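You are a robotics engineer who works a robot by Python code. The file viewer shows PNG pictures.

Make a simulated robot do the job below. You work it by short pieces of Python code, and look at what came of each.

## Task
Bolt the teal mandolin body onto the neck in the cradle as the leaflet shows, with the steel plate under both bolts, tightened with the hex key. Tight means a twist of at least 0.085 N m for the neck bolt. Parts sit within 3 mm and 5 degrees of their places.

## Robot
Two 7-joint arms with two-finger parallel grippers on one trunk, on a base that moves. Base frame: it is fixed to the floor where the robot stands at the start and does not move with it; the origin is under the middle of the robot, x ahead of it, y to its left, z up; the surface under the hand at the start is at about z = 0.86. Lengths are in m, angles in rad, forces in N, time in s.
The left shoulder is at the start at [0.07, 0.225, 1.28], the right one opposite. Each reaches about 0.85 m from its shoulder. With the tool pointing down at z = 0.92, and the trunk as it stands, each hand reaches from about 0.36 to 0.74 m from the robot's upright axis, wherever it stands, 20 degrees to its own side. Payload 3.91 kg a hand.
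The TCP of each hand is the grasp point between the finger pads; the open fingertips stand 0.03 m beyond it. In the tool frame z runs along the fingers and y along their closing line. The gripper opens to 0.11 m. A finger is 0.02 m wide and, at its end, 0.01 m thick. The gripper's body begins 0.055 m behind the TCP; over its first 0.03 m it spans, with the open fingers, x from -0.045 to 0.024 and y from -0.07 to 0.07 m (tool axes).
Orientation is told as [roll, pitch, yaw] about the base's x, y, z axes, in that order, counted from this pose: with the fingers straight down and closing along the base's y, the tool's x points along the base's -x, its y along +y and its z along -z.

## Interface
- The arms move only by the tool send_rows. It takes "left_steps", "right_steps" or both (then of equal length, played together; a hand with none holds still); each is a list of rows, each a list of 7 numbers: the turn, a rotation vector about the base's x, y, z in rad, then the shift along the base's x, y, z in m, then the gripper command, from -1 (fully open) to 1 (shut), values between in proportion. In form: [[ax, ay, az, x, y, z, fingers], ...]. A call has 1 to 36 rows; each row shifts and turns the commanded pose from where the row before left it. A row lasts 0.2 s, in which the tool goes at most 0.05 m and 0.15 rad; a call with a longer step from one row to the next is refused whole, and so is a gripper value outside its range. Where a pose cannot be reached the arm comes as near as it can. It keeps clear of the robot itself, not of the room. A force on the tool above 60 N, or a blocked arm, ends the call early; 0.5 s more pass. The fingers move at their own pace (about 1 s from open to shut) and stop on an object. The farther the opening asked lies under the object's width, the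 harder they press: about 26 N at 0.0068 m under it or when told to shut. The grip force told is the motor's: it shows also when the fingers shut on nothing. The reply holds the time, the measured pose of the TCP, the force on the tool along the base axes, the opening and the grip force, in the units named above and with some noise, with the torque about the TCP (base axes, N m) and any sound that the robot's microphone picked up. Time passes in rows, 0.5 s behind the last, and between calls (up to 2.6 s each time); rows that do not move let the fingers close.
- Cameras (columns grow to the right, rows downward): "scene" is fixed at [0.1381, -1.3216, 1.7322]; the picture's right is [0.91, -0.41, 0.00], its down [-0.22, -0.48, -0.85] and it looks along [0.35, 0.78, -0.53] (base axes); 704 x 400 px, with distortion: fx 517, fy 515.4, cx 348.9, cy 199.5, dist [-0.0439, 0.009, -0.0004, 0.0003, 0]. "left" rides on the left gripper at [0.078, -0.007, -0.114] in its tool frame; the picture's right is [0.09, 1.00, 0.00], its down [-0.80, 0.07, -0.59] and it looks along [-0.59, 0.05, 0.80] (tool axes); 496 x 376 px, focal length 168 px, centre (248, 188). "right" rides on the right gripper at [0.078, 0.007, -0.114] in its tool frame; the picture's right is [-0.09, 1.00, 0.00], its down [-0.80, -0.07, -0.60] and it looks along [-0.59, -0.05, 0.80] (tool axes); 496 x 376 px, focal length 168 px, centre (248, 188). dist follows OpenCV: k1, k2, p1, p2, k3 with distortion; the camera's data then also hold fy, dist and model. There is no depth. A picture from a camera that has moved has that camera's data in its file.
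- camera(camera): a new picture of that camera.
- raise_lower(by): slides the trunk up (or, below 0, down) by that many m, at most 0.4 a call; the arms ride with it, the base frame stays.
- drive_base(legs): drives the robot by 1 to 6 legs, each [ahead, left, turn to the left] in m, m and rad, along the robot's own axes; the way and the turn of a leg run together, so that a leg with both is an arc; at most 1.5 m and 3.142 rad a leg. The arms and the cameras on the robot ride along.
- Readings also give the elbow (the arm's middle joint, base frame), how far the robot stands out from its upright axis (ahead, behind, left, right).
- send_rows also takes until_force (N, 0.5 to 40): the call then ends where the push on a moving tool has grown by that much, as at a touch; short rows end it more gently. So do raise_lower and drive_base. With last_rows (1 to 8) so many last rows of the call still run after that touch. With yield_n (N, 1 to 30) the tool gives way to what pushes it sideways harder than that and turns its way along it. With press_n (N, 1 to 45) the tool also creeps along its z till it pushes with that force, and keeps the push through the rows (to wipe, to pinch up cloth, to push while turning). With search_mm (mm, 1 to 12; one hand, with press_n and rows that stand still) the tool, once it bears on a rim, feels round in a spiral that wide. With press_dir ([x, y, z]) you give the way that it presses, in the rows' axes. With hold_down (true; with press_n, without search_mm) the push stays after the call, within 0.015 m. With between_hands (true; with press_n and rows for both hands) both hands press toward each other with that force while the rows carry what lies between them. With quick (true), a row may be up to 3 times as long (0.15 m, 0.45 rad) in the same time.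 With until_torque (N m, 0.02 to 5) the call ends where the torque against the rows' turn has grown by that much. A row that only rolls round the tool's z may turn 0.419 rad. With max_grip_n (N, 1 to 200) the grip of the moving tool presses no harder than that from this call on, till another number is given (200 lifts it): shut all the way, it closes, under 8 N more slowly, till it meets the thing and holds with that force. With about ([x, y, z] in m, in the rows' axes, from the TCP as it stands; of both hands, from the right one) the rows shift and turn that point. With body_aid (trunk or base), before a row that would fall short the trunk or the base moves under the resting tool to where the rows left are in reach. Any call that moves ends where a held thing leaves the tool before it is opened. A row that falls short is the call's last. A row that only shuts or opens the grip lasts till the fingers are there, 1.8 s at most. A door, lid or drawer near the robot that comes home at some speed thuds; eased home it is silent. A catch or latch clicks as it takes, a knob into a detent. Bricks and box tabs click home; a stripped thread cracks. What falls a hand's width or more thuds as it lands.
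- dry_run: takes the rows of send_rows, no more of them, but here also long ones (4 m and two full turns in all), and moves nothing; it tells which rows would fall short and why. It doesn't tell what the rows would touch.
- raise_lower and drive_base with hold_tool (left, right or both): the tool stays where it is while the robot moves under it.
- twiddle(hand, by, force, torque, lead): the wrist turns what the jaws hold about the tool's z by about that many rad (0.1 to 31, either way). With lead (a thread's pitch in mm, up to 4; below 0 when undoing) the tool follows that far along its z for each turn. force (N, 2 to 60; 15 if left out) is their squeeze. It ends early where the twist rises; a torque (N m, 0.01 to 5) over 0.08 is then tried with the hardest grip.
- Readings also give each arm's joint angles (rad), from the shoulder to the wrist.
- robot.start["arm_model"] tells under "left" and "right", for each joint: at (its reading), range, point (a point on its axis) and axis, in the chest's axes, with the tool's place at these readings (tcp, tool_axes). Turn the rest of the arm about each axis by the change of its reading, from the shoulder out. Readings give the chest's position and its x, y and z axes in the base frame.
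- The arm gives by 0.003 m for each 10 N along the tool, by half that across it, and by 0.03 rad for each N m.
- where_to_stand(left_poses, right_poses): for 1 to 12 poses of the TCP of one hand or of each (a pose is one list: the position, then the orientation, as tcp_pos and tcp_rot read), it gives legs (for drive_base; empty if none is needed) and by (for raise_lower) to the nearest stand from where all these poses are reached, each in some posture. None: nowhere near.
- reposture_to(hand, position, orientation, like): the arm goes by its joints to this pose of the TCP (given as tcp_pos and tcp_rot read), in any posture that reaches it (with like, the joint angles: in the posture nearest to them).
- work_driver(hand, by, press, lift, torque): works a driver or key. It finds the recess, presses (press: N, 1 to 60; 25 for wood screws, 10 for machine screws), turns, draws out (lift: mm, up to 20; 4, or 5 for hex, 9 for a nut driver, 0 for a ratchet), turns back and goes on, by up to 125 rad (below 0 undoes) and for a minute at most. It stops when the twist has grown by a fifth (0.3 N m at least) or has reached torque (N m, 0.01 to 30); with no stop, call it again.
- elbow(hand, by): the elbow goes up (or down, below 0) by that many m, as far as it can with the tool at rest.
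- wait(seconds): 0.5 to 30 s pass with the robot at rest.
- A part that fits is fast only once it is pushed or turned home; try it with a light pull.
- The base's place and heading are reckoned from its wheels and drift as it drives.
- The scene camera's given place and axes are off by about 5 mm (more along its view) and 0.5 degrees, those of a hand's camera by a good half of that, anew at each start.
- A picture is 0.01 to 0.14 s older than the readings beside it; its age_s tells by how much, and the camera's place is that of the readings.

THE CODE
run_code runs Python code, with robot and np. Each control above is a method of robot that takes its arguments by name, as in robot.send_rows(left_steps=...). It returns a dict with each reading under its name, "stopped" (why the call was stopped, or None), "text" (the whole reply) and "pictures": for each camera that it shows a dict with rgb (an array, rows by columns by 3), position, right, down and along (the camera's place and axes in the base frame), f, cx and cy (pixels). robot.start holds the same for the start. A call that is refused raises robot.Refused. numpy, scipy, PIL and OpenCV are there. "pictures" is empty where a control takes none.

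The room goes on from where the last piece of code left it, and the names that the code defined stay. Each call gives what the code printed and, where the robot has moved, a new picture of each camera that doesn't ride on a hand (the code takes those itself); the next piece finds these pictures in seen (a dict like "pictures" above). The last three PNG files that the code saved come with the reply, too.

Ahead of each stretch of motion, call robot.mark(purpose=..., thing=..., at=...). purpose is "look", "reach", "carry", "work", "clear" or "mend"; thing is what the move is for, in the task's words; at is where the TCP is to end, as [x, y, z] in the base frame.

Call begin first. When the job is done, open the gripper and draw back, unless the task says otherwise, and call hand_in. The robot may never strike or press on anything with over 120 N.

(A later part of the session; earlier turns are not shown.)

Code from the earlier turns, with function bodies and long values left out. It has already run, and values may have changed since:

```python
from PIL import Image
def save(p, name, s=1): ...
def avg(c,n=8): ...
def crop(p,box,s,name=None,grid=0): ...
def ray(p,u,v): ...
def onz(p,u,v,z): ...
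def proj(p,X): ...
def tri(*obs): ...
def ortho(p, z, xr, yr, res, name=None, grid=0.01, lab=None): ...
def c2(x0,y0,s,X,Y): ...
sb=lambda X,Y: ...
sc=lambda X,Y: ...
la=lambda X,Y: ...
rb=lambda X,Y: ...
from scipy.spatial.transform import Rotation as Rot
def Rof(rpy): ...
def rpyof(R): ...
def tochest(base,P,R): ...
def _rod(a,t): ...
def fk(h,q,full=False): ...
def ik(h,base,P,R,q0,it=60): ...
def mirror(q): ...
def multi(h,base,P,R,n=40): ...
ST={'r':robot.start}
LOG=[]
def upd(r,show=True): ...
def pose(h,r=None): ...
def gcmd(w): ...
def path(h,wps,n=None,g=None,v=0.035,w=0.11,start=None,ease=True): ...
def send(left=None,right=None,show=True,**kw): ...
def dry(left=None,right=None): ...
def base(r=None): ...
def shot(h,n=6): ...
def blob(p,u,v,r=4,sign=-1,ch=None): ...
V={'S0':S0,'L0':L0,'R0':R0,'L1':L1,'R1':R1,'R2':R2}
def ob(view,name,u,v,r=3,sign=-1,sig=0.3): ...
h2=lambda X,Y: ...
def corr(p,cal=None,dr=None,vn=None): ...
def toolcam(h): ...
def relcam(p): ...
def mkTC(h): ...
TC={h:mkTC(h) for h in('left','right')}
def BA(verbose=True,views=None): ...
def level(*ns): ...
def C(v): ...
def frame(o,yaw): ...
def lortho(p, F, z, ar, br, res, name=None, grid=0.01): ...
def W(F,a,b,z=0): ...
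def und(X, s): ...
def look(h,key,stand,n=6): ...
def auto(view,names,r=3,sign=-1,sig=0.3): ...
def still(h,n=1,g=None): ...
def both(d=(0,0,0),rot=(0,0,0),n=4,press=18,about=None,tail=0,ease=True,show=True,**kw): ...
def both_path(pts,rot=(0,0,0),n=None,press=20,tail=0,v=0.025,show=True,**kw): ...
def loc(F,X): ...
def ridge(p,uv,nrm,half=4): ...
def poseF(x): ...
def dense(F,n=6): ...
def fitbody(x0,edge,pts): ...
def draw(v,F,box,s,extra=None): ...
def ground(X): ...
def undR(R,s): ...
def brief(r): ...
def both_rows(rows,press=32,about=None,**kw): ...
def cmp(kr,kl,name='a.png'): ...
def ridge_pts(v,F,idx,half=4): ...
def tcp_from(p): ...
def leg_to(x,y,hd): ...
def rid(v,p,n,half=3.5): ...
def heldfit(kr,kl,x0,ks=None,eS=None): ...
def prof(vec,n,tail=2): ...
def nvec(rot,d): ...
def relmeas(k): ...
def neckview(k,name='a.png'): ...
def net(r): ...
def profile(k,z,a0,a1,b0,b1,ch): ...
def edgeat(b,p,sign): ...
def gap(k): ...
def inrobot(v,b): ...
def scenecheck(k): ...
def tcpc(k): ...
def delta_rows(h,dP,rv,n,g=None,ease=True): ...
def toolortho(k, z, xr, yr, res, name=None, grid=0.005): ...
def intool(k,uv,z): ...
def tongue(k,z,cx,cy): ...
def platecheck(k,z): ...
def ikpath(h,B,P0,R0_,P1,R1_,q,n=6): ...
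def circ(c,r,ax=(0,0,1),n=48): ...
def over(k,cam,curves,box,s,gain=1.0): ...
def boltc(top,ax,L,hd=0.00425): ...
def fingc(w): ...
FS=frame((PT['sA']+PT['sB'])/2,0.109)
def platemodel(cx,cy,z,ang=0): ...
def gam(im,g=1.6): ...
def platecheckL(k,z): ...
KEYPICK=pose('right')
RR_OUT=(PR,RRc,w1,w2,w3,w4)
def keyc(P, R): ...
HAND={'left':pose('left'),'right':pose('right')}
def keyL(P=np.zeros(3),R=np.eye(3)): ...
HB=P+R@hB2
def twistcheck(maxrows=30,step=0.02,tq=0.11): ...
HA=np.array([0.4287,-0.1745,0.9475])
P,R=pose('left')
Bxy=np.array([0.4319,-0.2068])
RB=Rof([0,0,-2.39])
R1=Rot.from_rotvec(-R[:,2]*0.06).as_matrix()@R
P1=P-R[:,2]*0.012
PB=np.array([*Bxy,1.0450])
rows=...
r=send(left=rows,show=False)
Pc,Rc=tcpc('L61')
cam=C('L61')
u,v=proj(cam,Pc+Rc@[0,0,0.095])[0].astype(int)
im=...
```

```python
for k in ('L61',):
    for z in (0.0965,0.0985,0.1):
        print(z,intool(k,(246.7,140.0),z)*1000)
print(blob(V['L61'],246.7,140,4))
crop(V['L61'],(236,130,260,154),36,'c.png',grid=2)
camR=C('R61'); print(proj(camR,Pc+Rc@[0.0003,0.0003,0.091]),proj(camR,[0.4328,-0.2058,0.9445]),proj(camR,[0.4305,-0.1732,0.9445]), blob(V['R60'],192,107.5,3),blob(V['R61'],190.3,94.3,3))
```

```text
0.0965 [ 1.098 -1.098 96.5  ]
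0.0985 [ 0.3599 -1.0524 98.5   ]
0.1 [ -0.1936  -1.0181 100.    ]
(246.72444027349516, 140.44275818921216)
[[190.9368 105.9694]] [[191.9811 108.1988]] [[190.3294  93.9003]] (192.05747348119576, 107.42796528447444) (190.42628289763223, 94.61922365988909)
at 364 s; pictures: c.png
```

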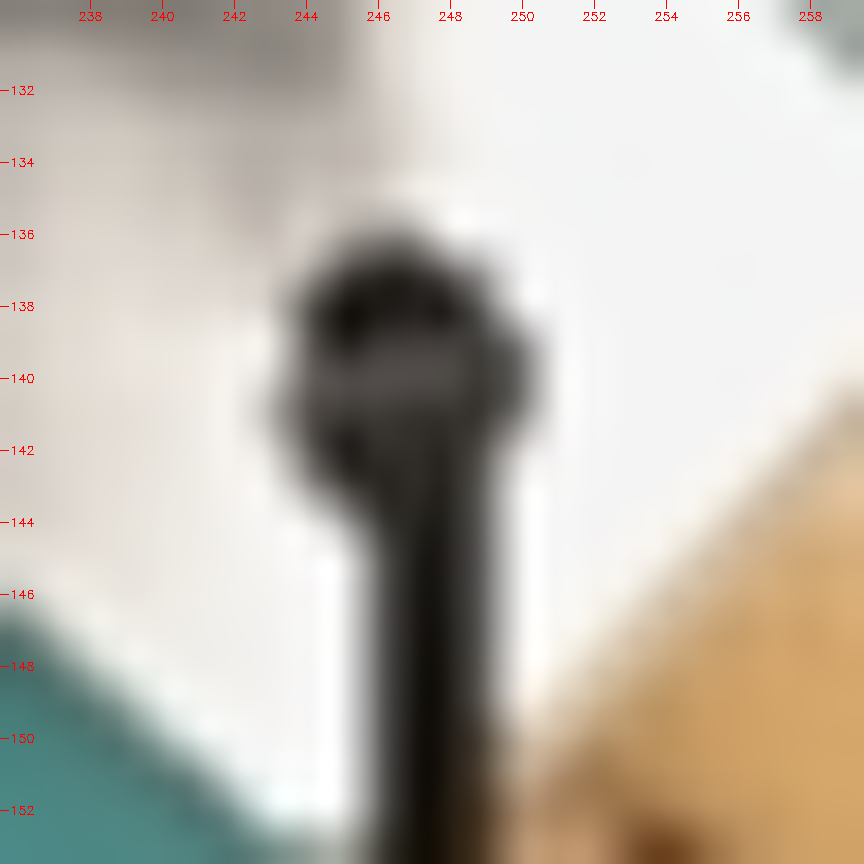

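```python
P,R=pose('left')
Pn=P+R@[0,-0.0012,0.001]
robot.mark(purpose='work',thing='tighten the second bolt with the hex key',at=[float(Pn[0]),float(Pn[1]),1.035])
r=send(left=path('left',[(Pn,RB)],n=1,g=1.0),show=False); brief(r)
r=upd(robot.work_driver(hand='left',by=20,press=9,lift=5,torque=0.13),False); brief(r)
look('left','L62',4); look('right','R62',4)
crop(V['L62'],(212,112,282,172),12,'c.png',grid=5)
crop(V['R62'],(160,70,230,130),12,'b.png',grid=10)
```

```text
t 364.4 stopped None
left [0.4295, -0.2052, 1.0436] [0.002, 0.005, -2.387] F [-0.4, -0.3, -0.6] T [0.02, 0.02, 0.01] open 0.0044 25.9
right [0.5396, -0.4013, 1.1212] [-0.002, 0.776, -1.603] F [0.3, 0.1, -0.3] T [-0.04, 0.01, 0.02] open 0.0239 0.1
t 419.2 stopped the twist has grown
left [0.432, -0.2068, 1.0343] [-0.001, -0.008, 0.859] F [-0.9, 0.3, -0.5] T [0.0, 0.02, -0.02] open 0.0045 25.8
right [0.5399, -0.4012, 1.1211] [-0.002, 0.776, -1.603] F [-0.1, -0.1, -0.5] T [0.0, 0.01, 0.01] open 0.0239 0.0
  ! turned: 9.582
  ! stopped: the twist has grown
at 419 s; pictures: scene, c.png, b.png
```

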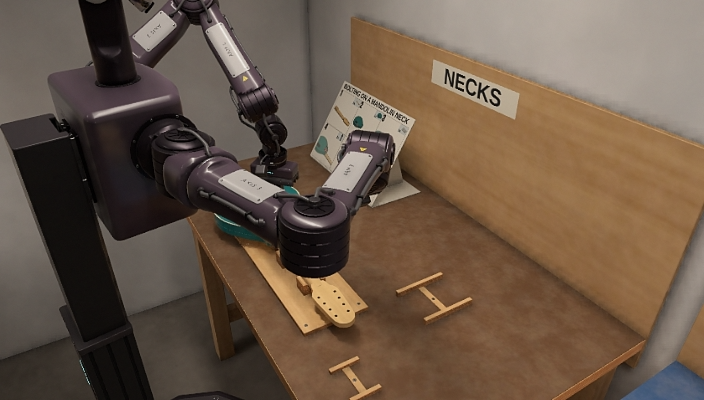

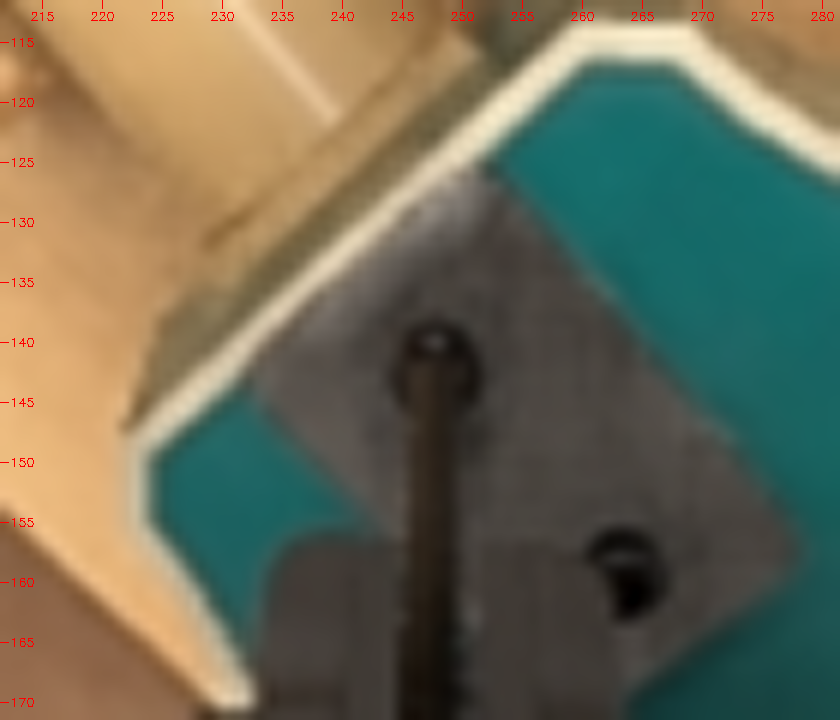

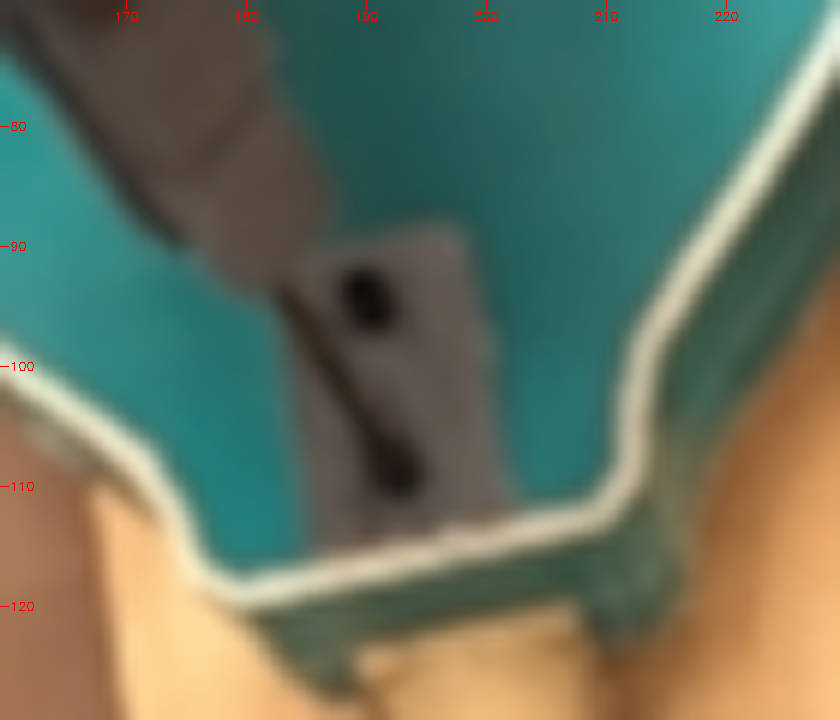

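```python
print([l for l in ST['r']['text'].split('\n') if 'allow' in l or 'left_joint' in l])
robot.mark(purpose='work',thing='check the second bolt for twist with the hex key',at=pose('left')[0].tolist())
r=twistcheck()
print(r['left_joint angles'])
r=upd(robot.wait(seconds=0.5),False); brief(r)
```

```text
['left_joint angles: [2.224, 0.023, -2.316, 2.014, -0.682, 0.318, -2.215]']
t 420.9 stopped stopped in row 7 (left hand): the torque grew by the amount asked; the commanded pose is now the measured one
left [0.4323, -0.2069, 1.0337] [0.008, -0.011, 0.773] F [-1.0, 1.3, -2.0] T [0.0, 0.04, 0.02] open 0.0045 25.9
right [0.5398, -0.4015, 1.1211] [-0.002, 0.776, -1.603] F [-0.4, -0.2, 0.7] T [0.02, 0.0, -0.02] open 0.0239 0.0
  ! stopped in row 7 (left hand): the torque grew by the amount asked; the commanded pose is now the measured one
turned 0.086
[2.231, 0.009, -2.323, 2.009, -0.674, 0.328, -2.293]
t 421.4 stopped None
left [0.4323, -0.2069, 1.0338] [0.004, -0.01, 0.773] F [-0.29, 0.77, -1.62] T [0.0, 0.05, 0.07] open 0.0045 26.3
right [0.5396, -0.4014, 1.1213] [-0.002, 0.776, -1.603] F [-0.13, -0.14, -0.01] T [-0.02, 0.02, -0.04] open 0.0239 0.1
at 421 s; pictures: scene
```

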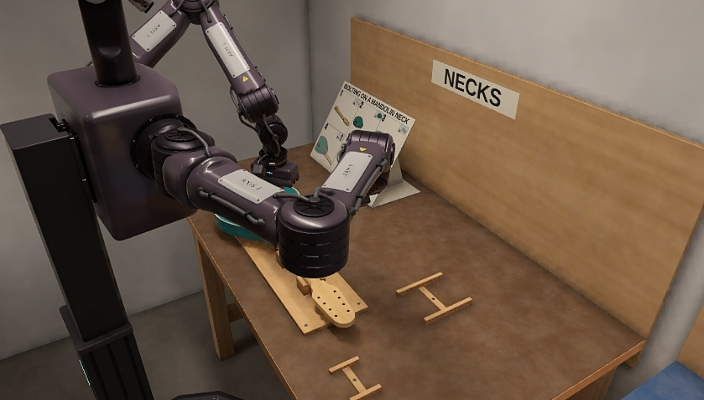

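```python
r=robot.camera(camera='left'); print(r.keys()); print(r['text'][:600])
def tq(n=24):
    T=[];t=None
    for i in range(n):
        r=robot.camera(camera='left')
        if 'left_wrist_torque' not in r: return None
        T.append(r['left_wrist_torque']+r['left_contact_force']); t=r['time']
    T=np.array(T); print('t',t,'mean',T.mean(0).round(3),'sd',T.std(0).round(3)); return T
T=tq(12)
zs=[l['left_wrist_torque'] for l in LOG if l.get('left_opening',1)<0.006 and l['time']>296 and l['time']<365]
print(np.array(zs))
```

```text
dict_keys(['stopped', 'text', 'taken', 'pictures'])
taken
[[ 0.03  0.02  0.02]
 [ 0.03  0.01  0.03]
 [ 0.02  0.    0.01]
 [-0.02  0.1   0.02]
 [ 0.01  0.1   0.09]
 [-0.03 -0.04  0.02]
 [ 0.02  0.02  0.01]]
at 421 s; pictures: none, as the robot has not moved
```

```python
print(ST['r']['text'])
def tq(n=5,s=0.5):
    T=[]
    for i in range(n):
        r=upd(robot.wait(seconds=s),False); T.append(r['left_wrist_torque']+r['right_wrist_torque'])
    T=np.array(T); print('t',r['time'],T[:,2],'mean',T.mean(0).round(3),'sd',T.std(0).round(3)); return T
T=tq(4)
Tl=np.array([l['left_wrist_torque'] for l in LOG if 'left_wrist_torque' in l]); 
Tr=np.array([l['right_wrist_torque'] for l in LOG if 'right_wrist_torque' in l and l['time']>298]); print(Tr.mean(0),Tr.std(0))
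print(np.median(Tl,0))
```

```text
time: 421.4
left_tcp_pos: [0.4323, -0.2069, 1.0338]
left_tcp_rot: [0.004, -0.01, 0.773]
left_contact_force: [-0.4, 0.4, -1.2]
left_mean force: [-0.29, 0.77, -1.62]
left_wrist_torque: [0.0, 0.05, 0.07]
left_opening: 0.0045
left_grasp_force: 26.3
left_joint angles: [2.231, 0.009, -2.323, 2.009, -0.674, 0.328, -2.293]
left_elbow: [0.3226, -0.0282, 1.5019]
right_tcp_pos: [0.5396, -0.4014, 1.1213]
right_tcp_rot: [-0.002, 0.776, -1.603]
right_contact_force: [0.3, 0.0, 0.0]
right_mean force: [-0.13, -0.14, -0.01]
right_wrist_torque: [-0.02, 0.02, -0.04]
right_opening: 0.0239
right_grasp_force: 0.1
right_joint angles: [1.491, 1.463, -1.529, 2.131, -0.88, 0.401, -2.068]
right_elbow: [0.316, -0.7847, 1.3246]
trunk travel left (down, up): [-0.824, 0.116]
robot x, y, heading: [0.0683, -0.3109, 0.243]
stands out: [0.482, 0.265, 0.29, 0.591]
chest position: [0.0745, -0.3098, 1.3273]
chest axes: [[0.9698, 0.2438, -0.0035], [-0.2438, 0.9698, 0.0016], [0.0038, -0.0007, 1.0]]
t 423.4 [0.04 0.1  0.07 0.03] mean [ 0.042  0.05   0.06   0.01  -0.002 -0.008] sd [0.023 0.021 0.027 0.035 0.015 0.015]
[-0.0021 -0.0036 -0.0014] [0.0254 0.0202 0.0213]
[0.   0.01 0.  ]
at 423 s; pictures: scene
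```

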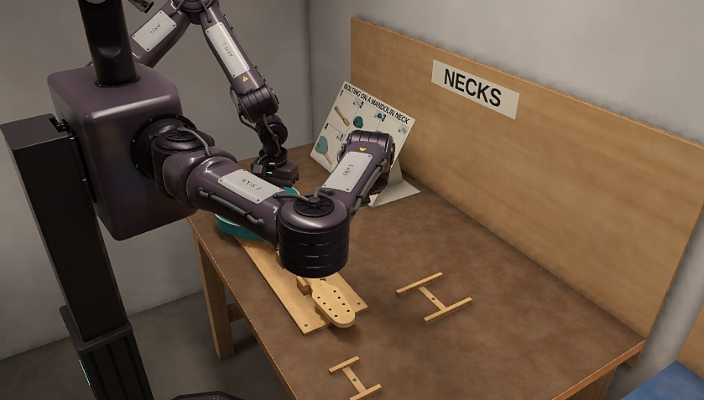

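```python
P,R=pose('left'); z=R[:,2]
robot.mark(purpose='work',thing='tighten the second bolt with the hex key',at=P.tolist())
r=send(left=[[*map(float,z*0.01),0,0,0,1.0]]*3,show=False); brief(r)
T=tq(4)
print(ST['r']['left_tcp_rot'],ST['r']['left_joint angles'])
```

```text
t 424.3 stopped None
left [0.4323, -0.2069, 1.0338] [0.004, -0.01, 0.75] F [-1.8, 1.2, -1.1] T [0.0, 0.02, 0.18] open 0.0045 25.7
right [0.5395, -0.4014, 1.1213] [-0.002, 0.776, -1.603] F [0.4, 0.5, 0.7] T [0.02, -0.02, -0.03] open 0.0239 0.1
t 426.3 [0.18 0.19 0.19 0.19] mean [0.02  0.045 0.188 0.    0.01  0.003] sd [0.02  0.009 0.004 0.016 0.012 0.023]
[0.006, -0.009, 0.746] [2.234, 0.005, -2.327, 2.009, -0.668, 0.328, -2.318]
at 426 s; pictures: scene
```

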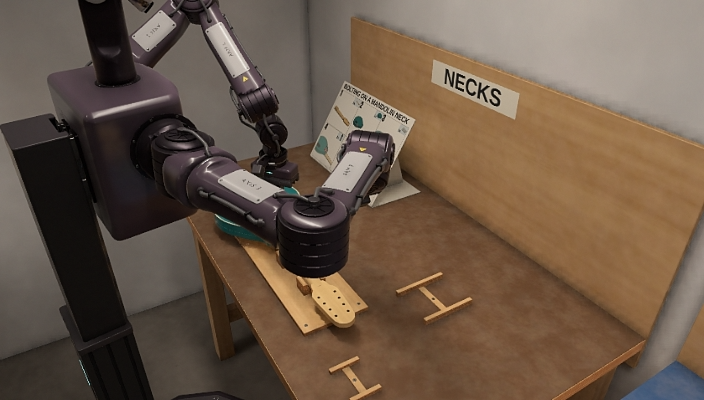

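```python
P,R=pose('left')
look('left','L63',4)
tipB=P+R@[0.0003,0.0003,0.091]; print('tipB',tipB)
R1=Rot.from_rotvec(-R[:,2]*0.065).as_matrix()@R
P1=P-R[:,2]*0.011
RA=Rof([0,0,0.80])
tipA=tipB+[-0.003,0.032,0]
PA=tipA-RA@[0.0003,0.0003,0.091]+[0,0,0.0085]
robot.mark(purpose='carry',thing='hex key back to the first bolt',at=PA.tolist())
rows=path('left',[(P,R1)],n=2,g=1.0,ease=False)+path('left',[(P1,R1)],n=4,g=1.0,start=(P,R1),ease=False)+path('left',[(PA+[0,0,0.0025],RA),(PA,RA)],n=6,g=1.0,start=(P1,R1))
r=send(left=rows,show=False); brief(r); print(PA)
look('left','L64',4); look('right','R64',4)
a=crop(V['L63'],(232,128,264,160),20,grid=2); b=crop(V['L64'],(232,128,264,160),20,grid=2)
Image.fromarray(gam(np.hstack([a,b]),1.5)).save('c.png')
crop(V['R64'],(160,70,230,130),12,'b.png',grid=10)
```

```text
tipB [ 0.4322 -0.206   0.9428]
t 429.1 stopped None
left [0.4296, -0.1741, 1.0424] [0.0, -0.006, 0.794] F [0.9, 0.9, -0.9] T [-0.02, 0.04, -0.01] open 0.0045 25.8
right [0.5398, -0.4017, 1.1211] [-0.002, 0.776, -1.603] F [-0.2, 0.3, -0.5] T [0.04, 0.01, 0.0] open 0.0239 0.0
[ 0.4296 -0.174   1.0423]
at 429 s; pictures: scene, c.png, b.png
```

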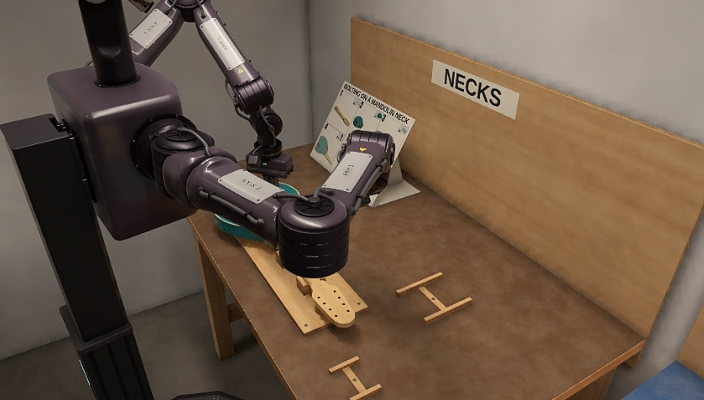

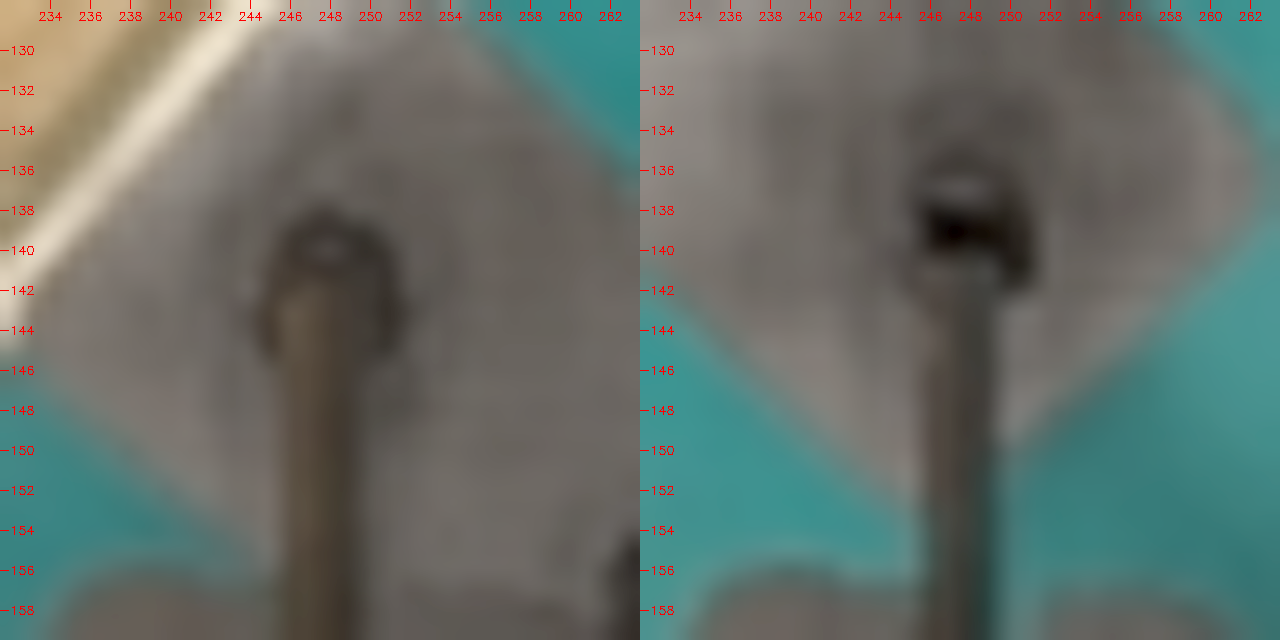

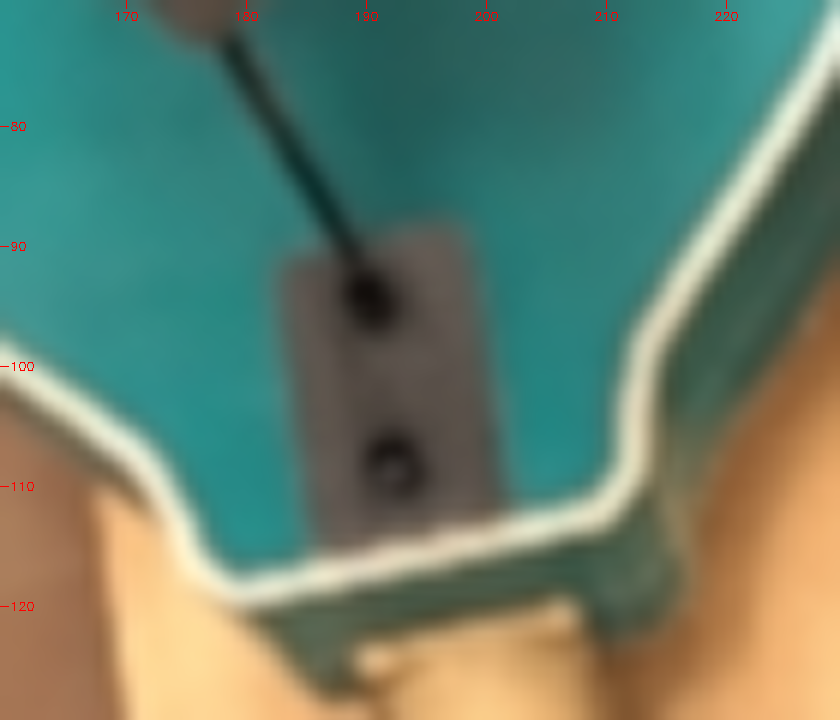

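```python
P,R=pose('left')
robot.mark(purpose='work',thing='hex key into the first bolt',at=[float(P[0]),float(P[1]),1.034])
r=send(left=still('left',5,1.0),press_n=7,search_mm=2,show=False); brief(r)
look('left','L65',4)
a=crop(V['L63'],(232,128,264,160),20,grid=2); b=crop(V['L65'],(232,128,264,160),20,grid=2)
Image.fromarray(gam(np.hstack([a,b]),1.5)).save('c.png')
```

```text
t 446.8 stopped None
left [0.4284, -0.174, 1.0322] [-0.007, -0.002, 0.777] F [-0.67, 1.22, 6.39] T [-0.03, -0.08, 0.04] open 0.0044 25.7
right [0.5403, -0.4023, 1.1216] [-0.002, 0.776, -1.603] F [-0.04, 0.02, 0.02] T [0.03, -0.02, -0.01] open 0.0239 0.0
  ! the left tool went since the first touch: [-0.0009, 0.0005, -0.0005]
at 447 s; pictures: scene, c.png
```

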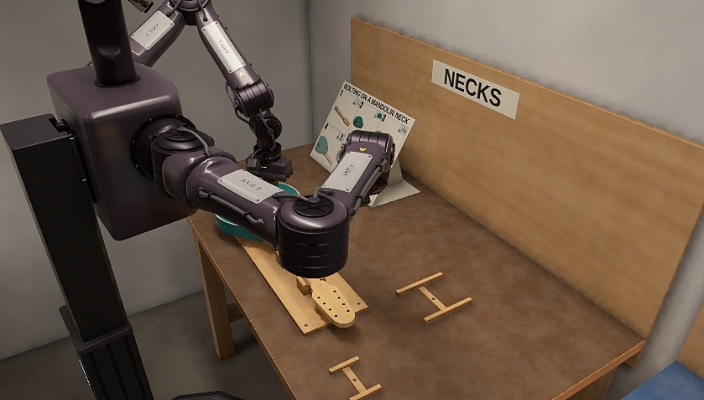

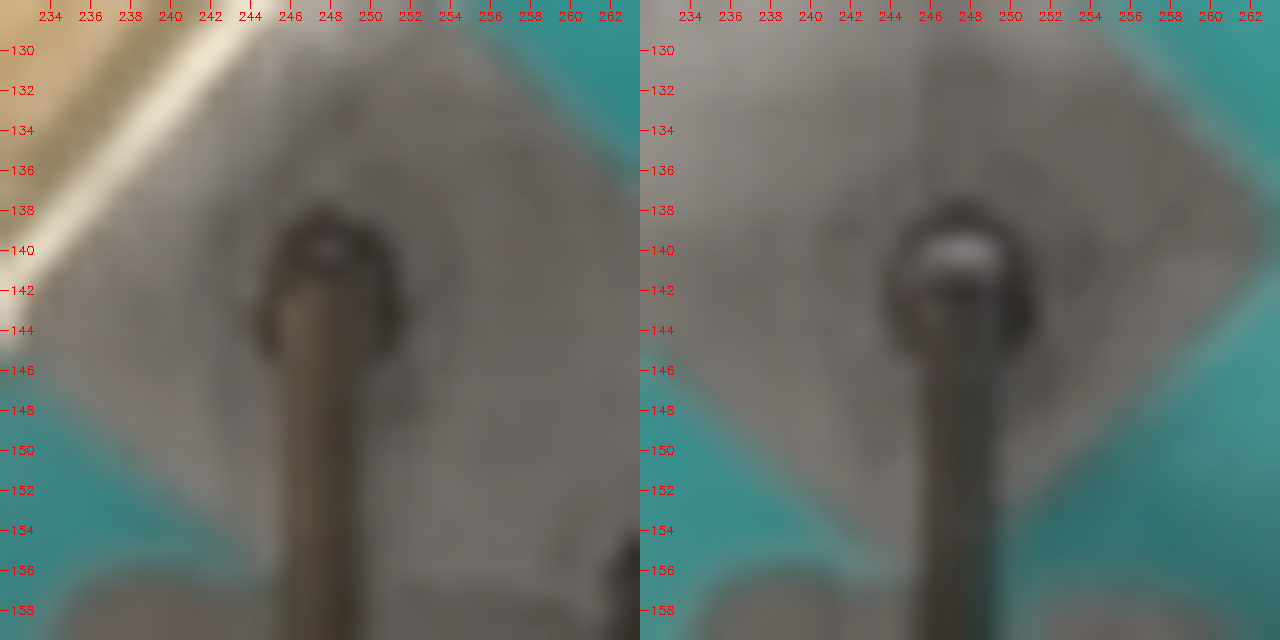

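```python
robot.mark(purpose='work',thing='final tightening of the first bolt with the hex key',at=pose('left')[0].tolist())
r=twistcheck(maxrows=25)
print(r['left_joint angles'])
if r['stopped']:
    z=pose('left')[1][:,2]
    r=send(left=[[*map(float,z*0.01),0,0,0,1.0]]*2,show=False); brief(r)
    T=tq(3)
```

```text
t 448.5 stopped stopped in row 7 (left hand): the torque grew by the amount asked; the commanded pose is now the measured one
left [0.4289, -0.1745, 1.0322] [-0.004, -0.005, 0.694] F [-1.4, -0.8, -1.4] T [0.0, 0.06, 0.1] open 0.0045 25.7
right [0.5408, -0.4014, 1.1197] [-0.002, 0.776, -1.603] F [-1.1, 0.4, -0.1] T [0.01, 0.0, 0.01] open 0.0239 0.1
  ! stopped in row 7 (left hand): the torque grew by the amount asked; the commanded pose is now the measured one
turned 0.083
[2.204, 0.14, -2.337, 2.056, -0.73, 0.281, -2.473]
t 449.3 stopped None
left [0.4292, -0.1742, 1.0327] [-0.007, -0.009, 0.677] F [-0.1, 0.7, 2.5] T [-0.02, 0.04, 0.15] open 0.0045 25.6
right [0.5407, -0.4018, 1.1198] [-0.002, 0.776, -1.603] F [-0.7, -0.1, 0.5] T [0.03, 0.03, 0.0] open 0.0239 0.0
t 450.8 [0.15 0.15 0.1 ] mean [ 0.013 -0.01   0.133 -0.01  -0.01   0.017] sd [0.012 0.022 0.024 0.008 0.008 0.005]
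at 451 s; pictures: scene
```

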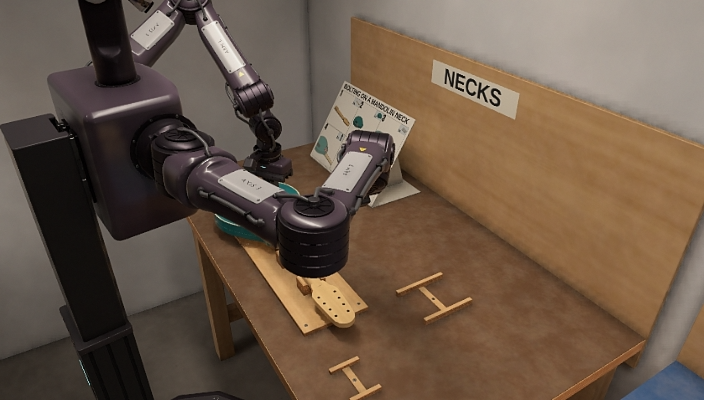

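```python
print(HAND.keys()); print(HAND['left'],HAND['right'])
print([np.round(x,4) if not isinstance(x,tuple) else (np.round(x[0],4),np.round(rpyof(x[1]),3)) for x in RR_OUT])
print(KEYPICK)
for l in LOG:
    if 270<l['time']<304: print(l['time'],'L',l['left_tcp_pos'],l['left_tcp_rot'],l['left_opening'],'| R',l['right_tcp_pos'],l['right_tcp_rot'],l['right_opening'],l['right_contact_force'],l['right_joint angles'],l['robot x, y, heading'],l['chest position'][2])
```

```text
dict_keys(['left', 'right'])
(array([ 0.5424, -0.3097,  1.1081]), array([[ 0.9997, -0.0171, -0.019 ],
       [-0.0256, -0.6972, -0.7164],
       [-0.001 ,  0.7167, -0.6974]])) (array([ 0.5412, -0.3662,  1.0844]), array([[ 0.0223,  0.9995,  0.0209],
       [ 0.7134, -0.0305,  0.7001],
       [ 0.7004, -0.0007, -0.7137]]))
[array([ 0.4128, -0.669 ,  0.935 ]), array([[ 0.105 , -0.9945, -0.001 ],
       [-0.9945, -0.105 , -0.0001],
       [ 0.    ,  0.001 , -1.    ]]), (array([ 0.4278, -0.649 ,  1.005 ]), array([0. , 0. , 2.5])), (array([ 0.4728, -0.549 ,  1.045 ]), array([ 0.   ,  0.2  , -2.583])), (array([ 0.5399, -0.4148,  1.0654]), array([ 0.   ,  0.771, -1.599])), (array([ 0.5407, -0.3661,  1.0883]), array([ 0.   ,  0.771, -1.599]))]
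(array([ 0.413 , -0.6691,  0.8955]), array([[ 0.105 , -0.9945, -0.002 ],
       [-0.9945, -0.105 , -0.0002],
       [ 0.    ,  0.002 , -1.    ]]))
279.5 L [0.4325, -0.2068, 0.9766] [0.01, -0.002, 0.263] 0.0168 | R [0.4171, -0.6777, 0.9628] [-0.002, 0.001, 1.674] 0.0241 [-0.6, 0.7, -0.4] [1.515, 1.927, -1.894, 2.192, -1.246, -0.202, 0.37] [0.0683, -0.311, 0.243] 1.3212
285.5 L [0.5437, -0.2575, 1.1554] [0.794, -0.005, 3.11] 0.0299 | R [0.4143, -0.6701, 0.9032] [0.0, 0.001, 1.674] 0.0198 [0.0, 0.9, 0.9] [1.433, 1.794, -2.08, 2.086, -0.976, -0.276, 0.34] [0.0683, -0.3109, 0.243] 1.328
287.1 L [0.5435, -0.2574, 1.1556] [0.794, -0.003, 3.11] 0.0299 | R [0.413, -0.6691, 0.8955] [0.002, 0.0, 1.676] 0.0049 [-0.2, 0.7, 0.1] [1.422, 1.78, -2.096, 2.075, -0.949, -0.279, 0.339] [0.0683, -0.3109, 0.243] 1.3281
288.3 L [0.5432, -0.2573, 1.1557] [0.794, -0.003, 3.11] 0.0299 | R [0.4128, -0.669, 0.935] [0.001, 0.0, 1.676] 0.0045 [0.0, 0.4, 0.1] [1.445, 1.859, -1.981, 2.149, -1.093, -0.251, 0.363] [0.0683, -0.3109, 0.243] 1.3282
294.4 L [0.5435, -0.2577, 1.1557] [0.794, -0.003, 3.11] 0.0299 | R [0.5411, -0.3662, 1.0845] [-0.001, 0.776, -1.602] 0.0045 [0.5, 0.0, 0.2] [1.431, 1.354, -1.592, 2.105, -0.775, 0.291, -2.056] [0.0683, -0.3109, 0.243] 1.3285
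297.0 L [0.5416, -0.3104, 1.108] [0.799, 0.001, 3.116] 0.0219 | R [0.5412, -0.3662, 1.0844] [-0.001, 0.776, -1.602] 0.0045 [0.4, -1.2, -0.1] [1.431, 1.353, -1.592, 2.105, -0.777, 0.291, -2.056] [0.0683, -0.3109, 0.243] 1.3285
298.1 L [0.5424, -0.3097, 1.1081] [0.799, -0.001, 3.116] 0.0045 | R [0.5412, -0.3662, 1.0844] [-0.001, 0.776, -1.602] 0.0045 [0.5, 0.3, -0.3] [1.431, 1.353, -1.592, 2.105, -0.777, 0.291, -2.056] [0.0683, -0.3109, 0.243] 1.3285
303.1 L [0.4265, -0.1739, 1.0476] [0.001, 0.001, 3.115] 0.0044 | R [0.5406, -0.4019, 1.1204] [-0.002, 0.776, -1.603] 0.0239 [0.3, 0.7, 0.3] [1.491, 1.464, -1.527, 2.131, -0.88, 0.403, -2.068] [0.0683, -0.3109, 0.243] 1.3268
303.9 L [0.4296, -0.1743, 1.0443] [0.001, 0.001, 3.115] 0.0044 | R [0.5407, -0.4017, 1.1204] [-0.002, 0.776, -1.603] 0.0239 [-0.6, 0.3, 0.7] [1.491, 1.464, -1.527, 2.131, -0.88, 0.403, -2.068] [0.0683, -0.3109, 0.243] 1.3268
at 451 s; pictures: none, as the robot has not moved
```

```python
P,R=pose('left')
PH,RH=HAND['left']
R1=Rot.from_rotvec(-R[:,2]*0.08).as_matrix()@R
P1=P-R[:,2]*0.014
y0=rpyof(R1)[2]
def RLs(s,tilt): return Rot.from_rotvec([-0.799*tilt,0,0]).as_matrix()@Rof([0,0,y0+s*(3.116-y0)])
print(rpyof(RLs(1,1)))
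wps=[(P1+(PH-P1)*np.array([f,f2,fz]),RLs(s,tl_)) for s,tl_,f,f2,fz in[(0.2,0.08,0.1,0.04,0.3),(0.45,0.3,0.38,0.22,0.62),(0.72,0.62,0.72,0.55,0.9)]]+[(PH,RH)]
rows=path('left',[(P,R1)],n=2,g=1.0,ease=False)+path('left',[(P1,R1)],n=4,g=1.0,start=(P,R1),ease=False)+path('left',wps,g=1.0,start=(P1,R1),w=0.12)
print(len(rows),np.abs(np.linalg.norm(np.array(rows)[:,:3],axis=1)).max())
for p_,r_ in wps: print(p_.round(3),(p_+r_@[0,0,0.091]).round(3),(p_+r_@[0.078,0,-0.114]).round(3))
d=dry(left=rows)
```

```text
[0.7988 0.0183 3.1237]
29 0.11827868553997593
[ 0.44  -0.18   1.065] [ 0.44  -0.185  0.974] [ 0.414 -0.246  1.184]
[ 0.472 -0.204  1.085] [ 0.472 -0.226  0.996] [ 0.491 -0.25   1.213]
[ 0.511 -0.249  1.102] [ 0.511 -0.292  1.022] [ 0.571 -0.238  1.226]
[ 0.542 -0.31   1.108] [ 0.541 -0.375  1.045] [ 0.623 -0.23   1.188]
every row is in reach
at 451 s; pictures: scene
```

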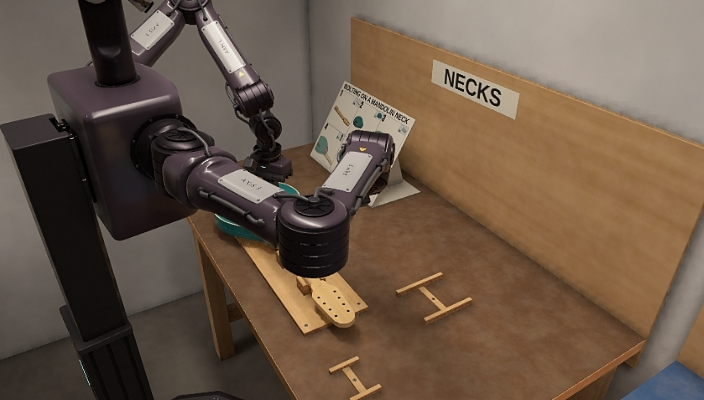

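```python
robot.mark(purpose='carry',thing='hex key to the right hand, on its way back to its rest',at=PH.tolist())
r=send(left=rows,show=False); brief(r)
look('left','L66',4); look('right','R66',4)
print(r['left_joint angles'])
save(V['L66'],'a.png',2); save(V['R66'],'b.png',2)
print([k for k in V if k[1:].isdigit() and 50<=int(k[1:])<=58])
```

```text
t 456.9 stopped None
left [0.5422, -0.3094, 1.1086] [0.797, 0.001, 3.11] F [0.2, 0.4, -0.8] T [0.01, 0.01, -0.01] open 0.0044 25.7
right [0.5407, -0.4016, 1.1197] [-0.002, 0.776, -1.603] F [0.0, -0.6, 0.0] T [0.0, -0.04, 0.01] open 0.0239 0.1
[1.634, 0.384, -1.754, 1.611, -0.698, 0.466, -0.431]
['R50', 'R51', 'R52', 'R53', 'L53', 'R54', 'L54', 'L55', 'R55', 'L56', 'R56', 'L57', 'L58', 'R58']
at 457 s; pictures: scene, a.png, b.png
```

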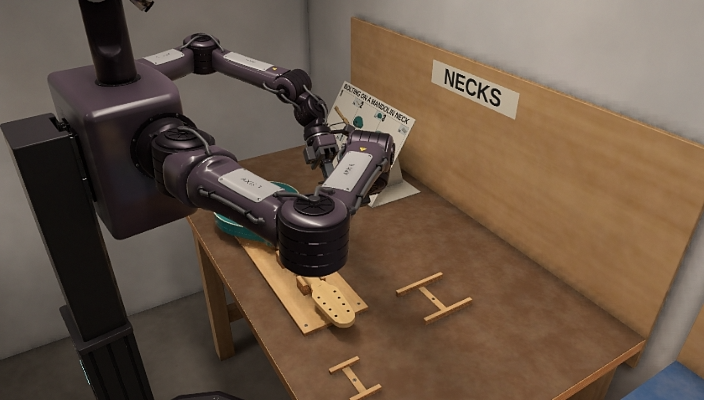

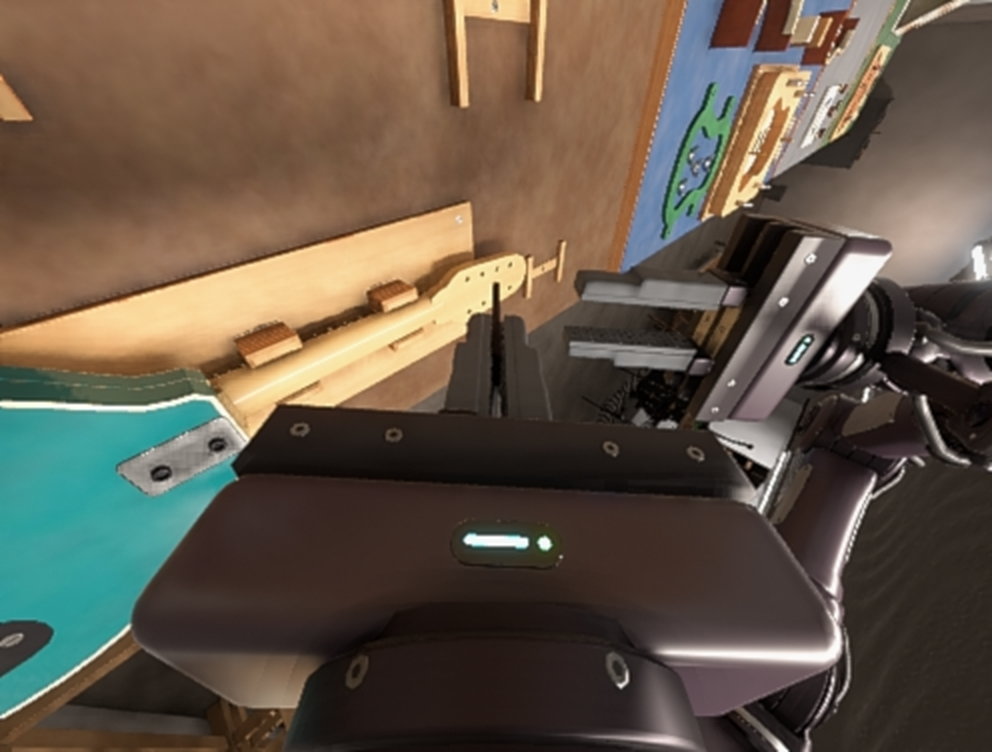

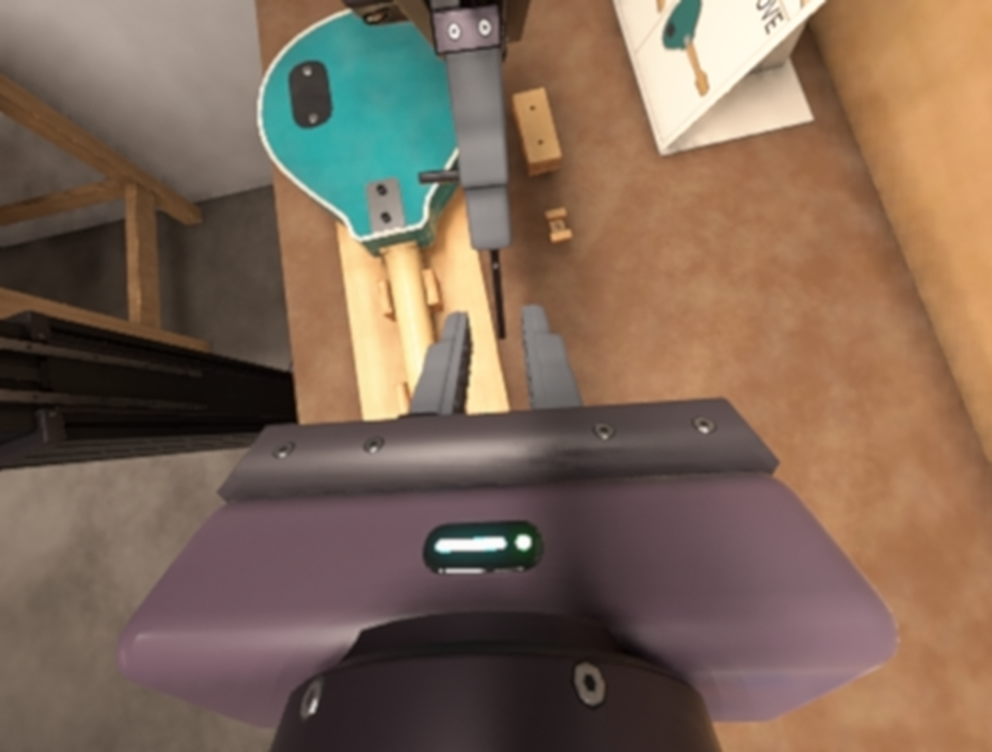

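```python
Pr,Rr=pose('right'); PRh,RRh2=HAND['right']
Pl,Rl=pose('left')
Prel=Rr.T@(PRh-Pr); Rrel=Rr.T@RRh2; print(Prel)
trc=corr(TC['right']); tlc=corr(TC['left'])
im=over('R66',trc,[(keyc(Prel,Rrel),(255,255,0))]+fingc(0.0239),(200,70,290,180),8,1.3)
Image.fromarray(im).save('a.png')
# right fingers as seen by left camera
fl=[((c@Rr.T+Pr-Pl)@Rl,col) for c,col in fingc(0.0239)]
im=over('L66',tlc,fl+[(keyL(),(255,255,0)),((keyc(PRh,RRh2)-Pl)@Rl,(255,0,0))],(230,120,340,200),8,1.3)
Image.fromarray(im).save('b.png')
a=crop(V['R55'],(180,60,300,210),5,grid=10); b=crop(V['R56'],(180,60,300,210),5,grid=10)
Image.fromarray(np.hstack([a,b])).save('c.png')
```

```text
[ 0.0005 -0.0005  0.05  ]
at 457 s; pictures: a.png, b.png, c.png
```

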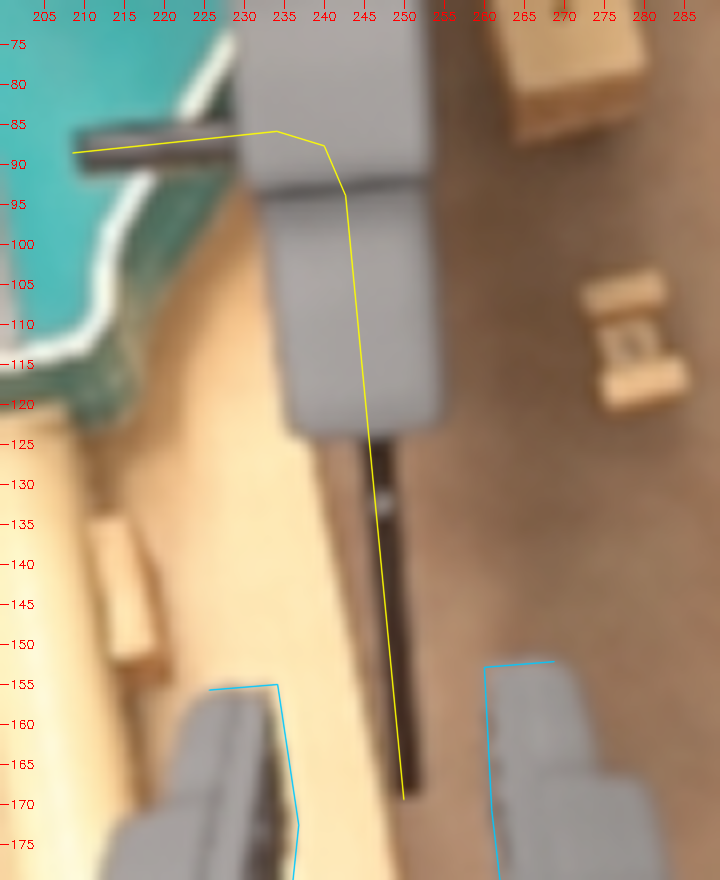

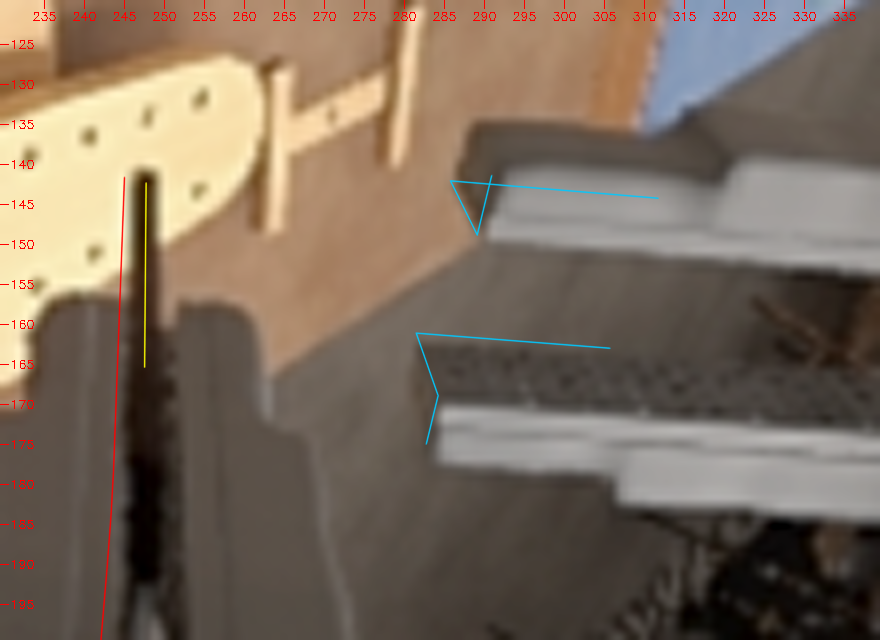

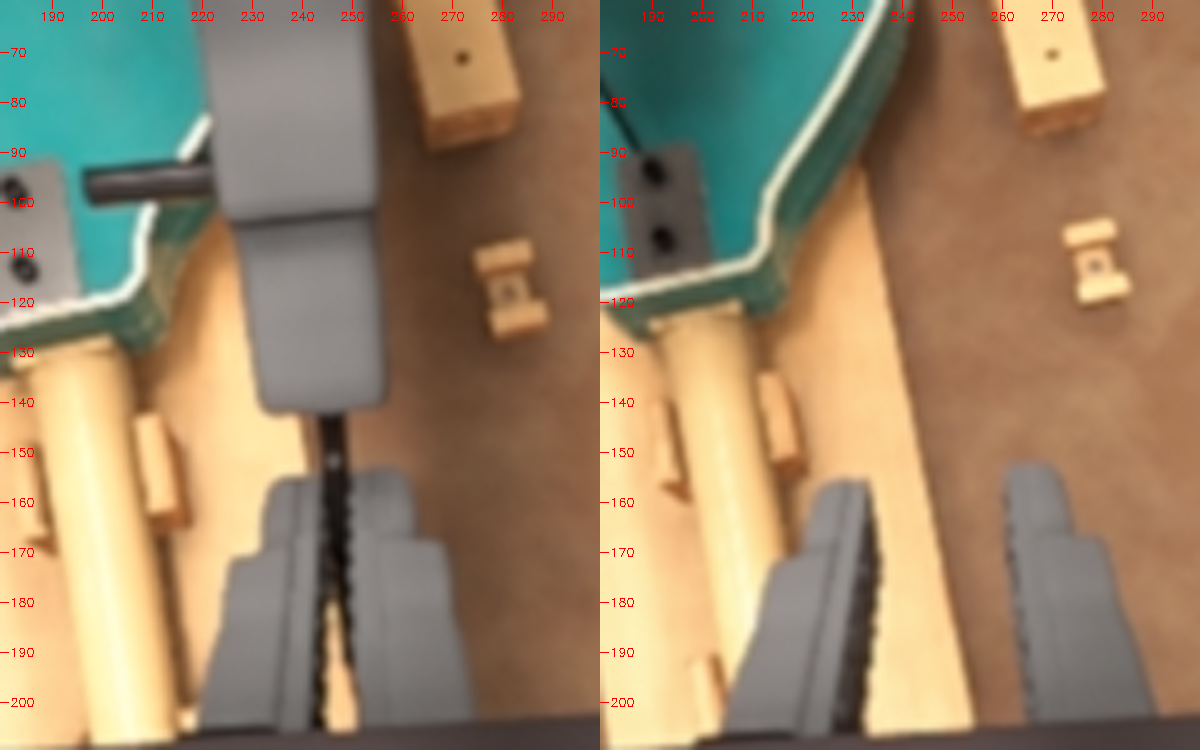

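```python
PLh_,RLh_=HAND['left']
fl=[((c@RRh2.T+PRh-PLh_)@RLh_,col) for c,col in fingc(0.0045)]
im=over('L55',tlc,fl+[(keyL(),(255,255,0)),((keyc(PRh,RRh2)-PLh_)@RLh_,(255,0,0))],(225,120,315,190),10,1.5)
Image.fromarray(im).save('a.png')
im=over('R55',trc,[(keyc(np.zeros(3),np.eye(3)),(255,255,0))]+fingc(0.0045),(185,80,285,210),7,1.3)
Image.fromarray(im).save('b.png')
save(V['R52'],'c.png',2)
```

```text
at 457 s; pictures: a.png, b.png, c.png
```

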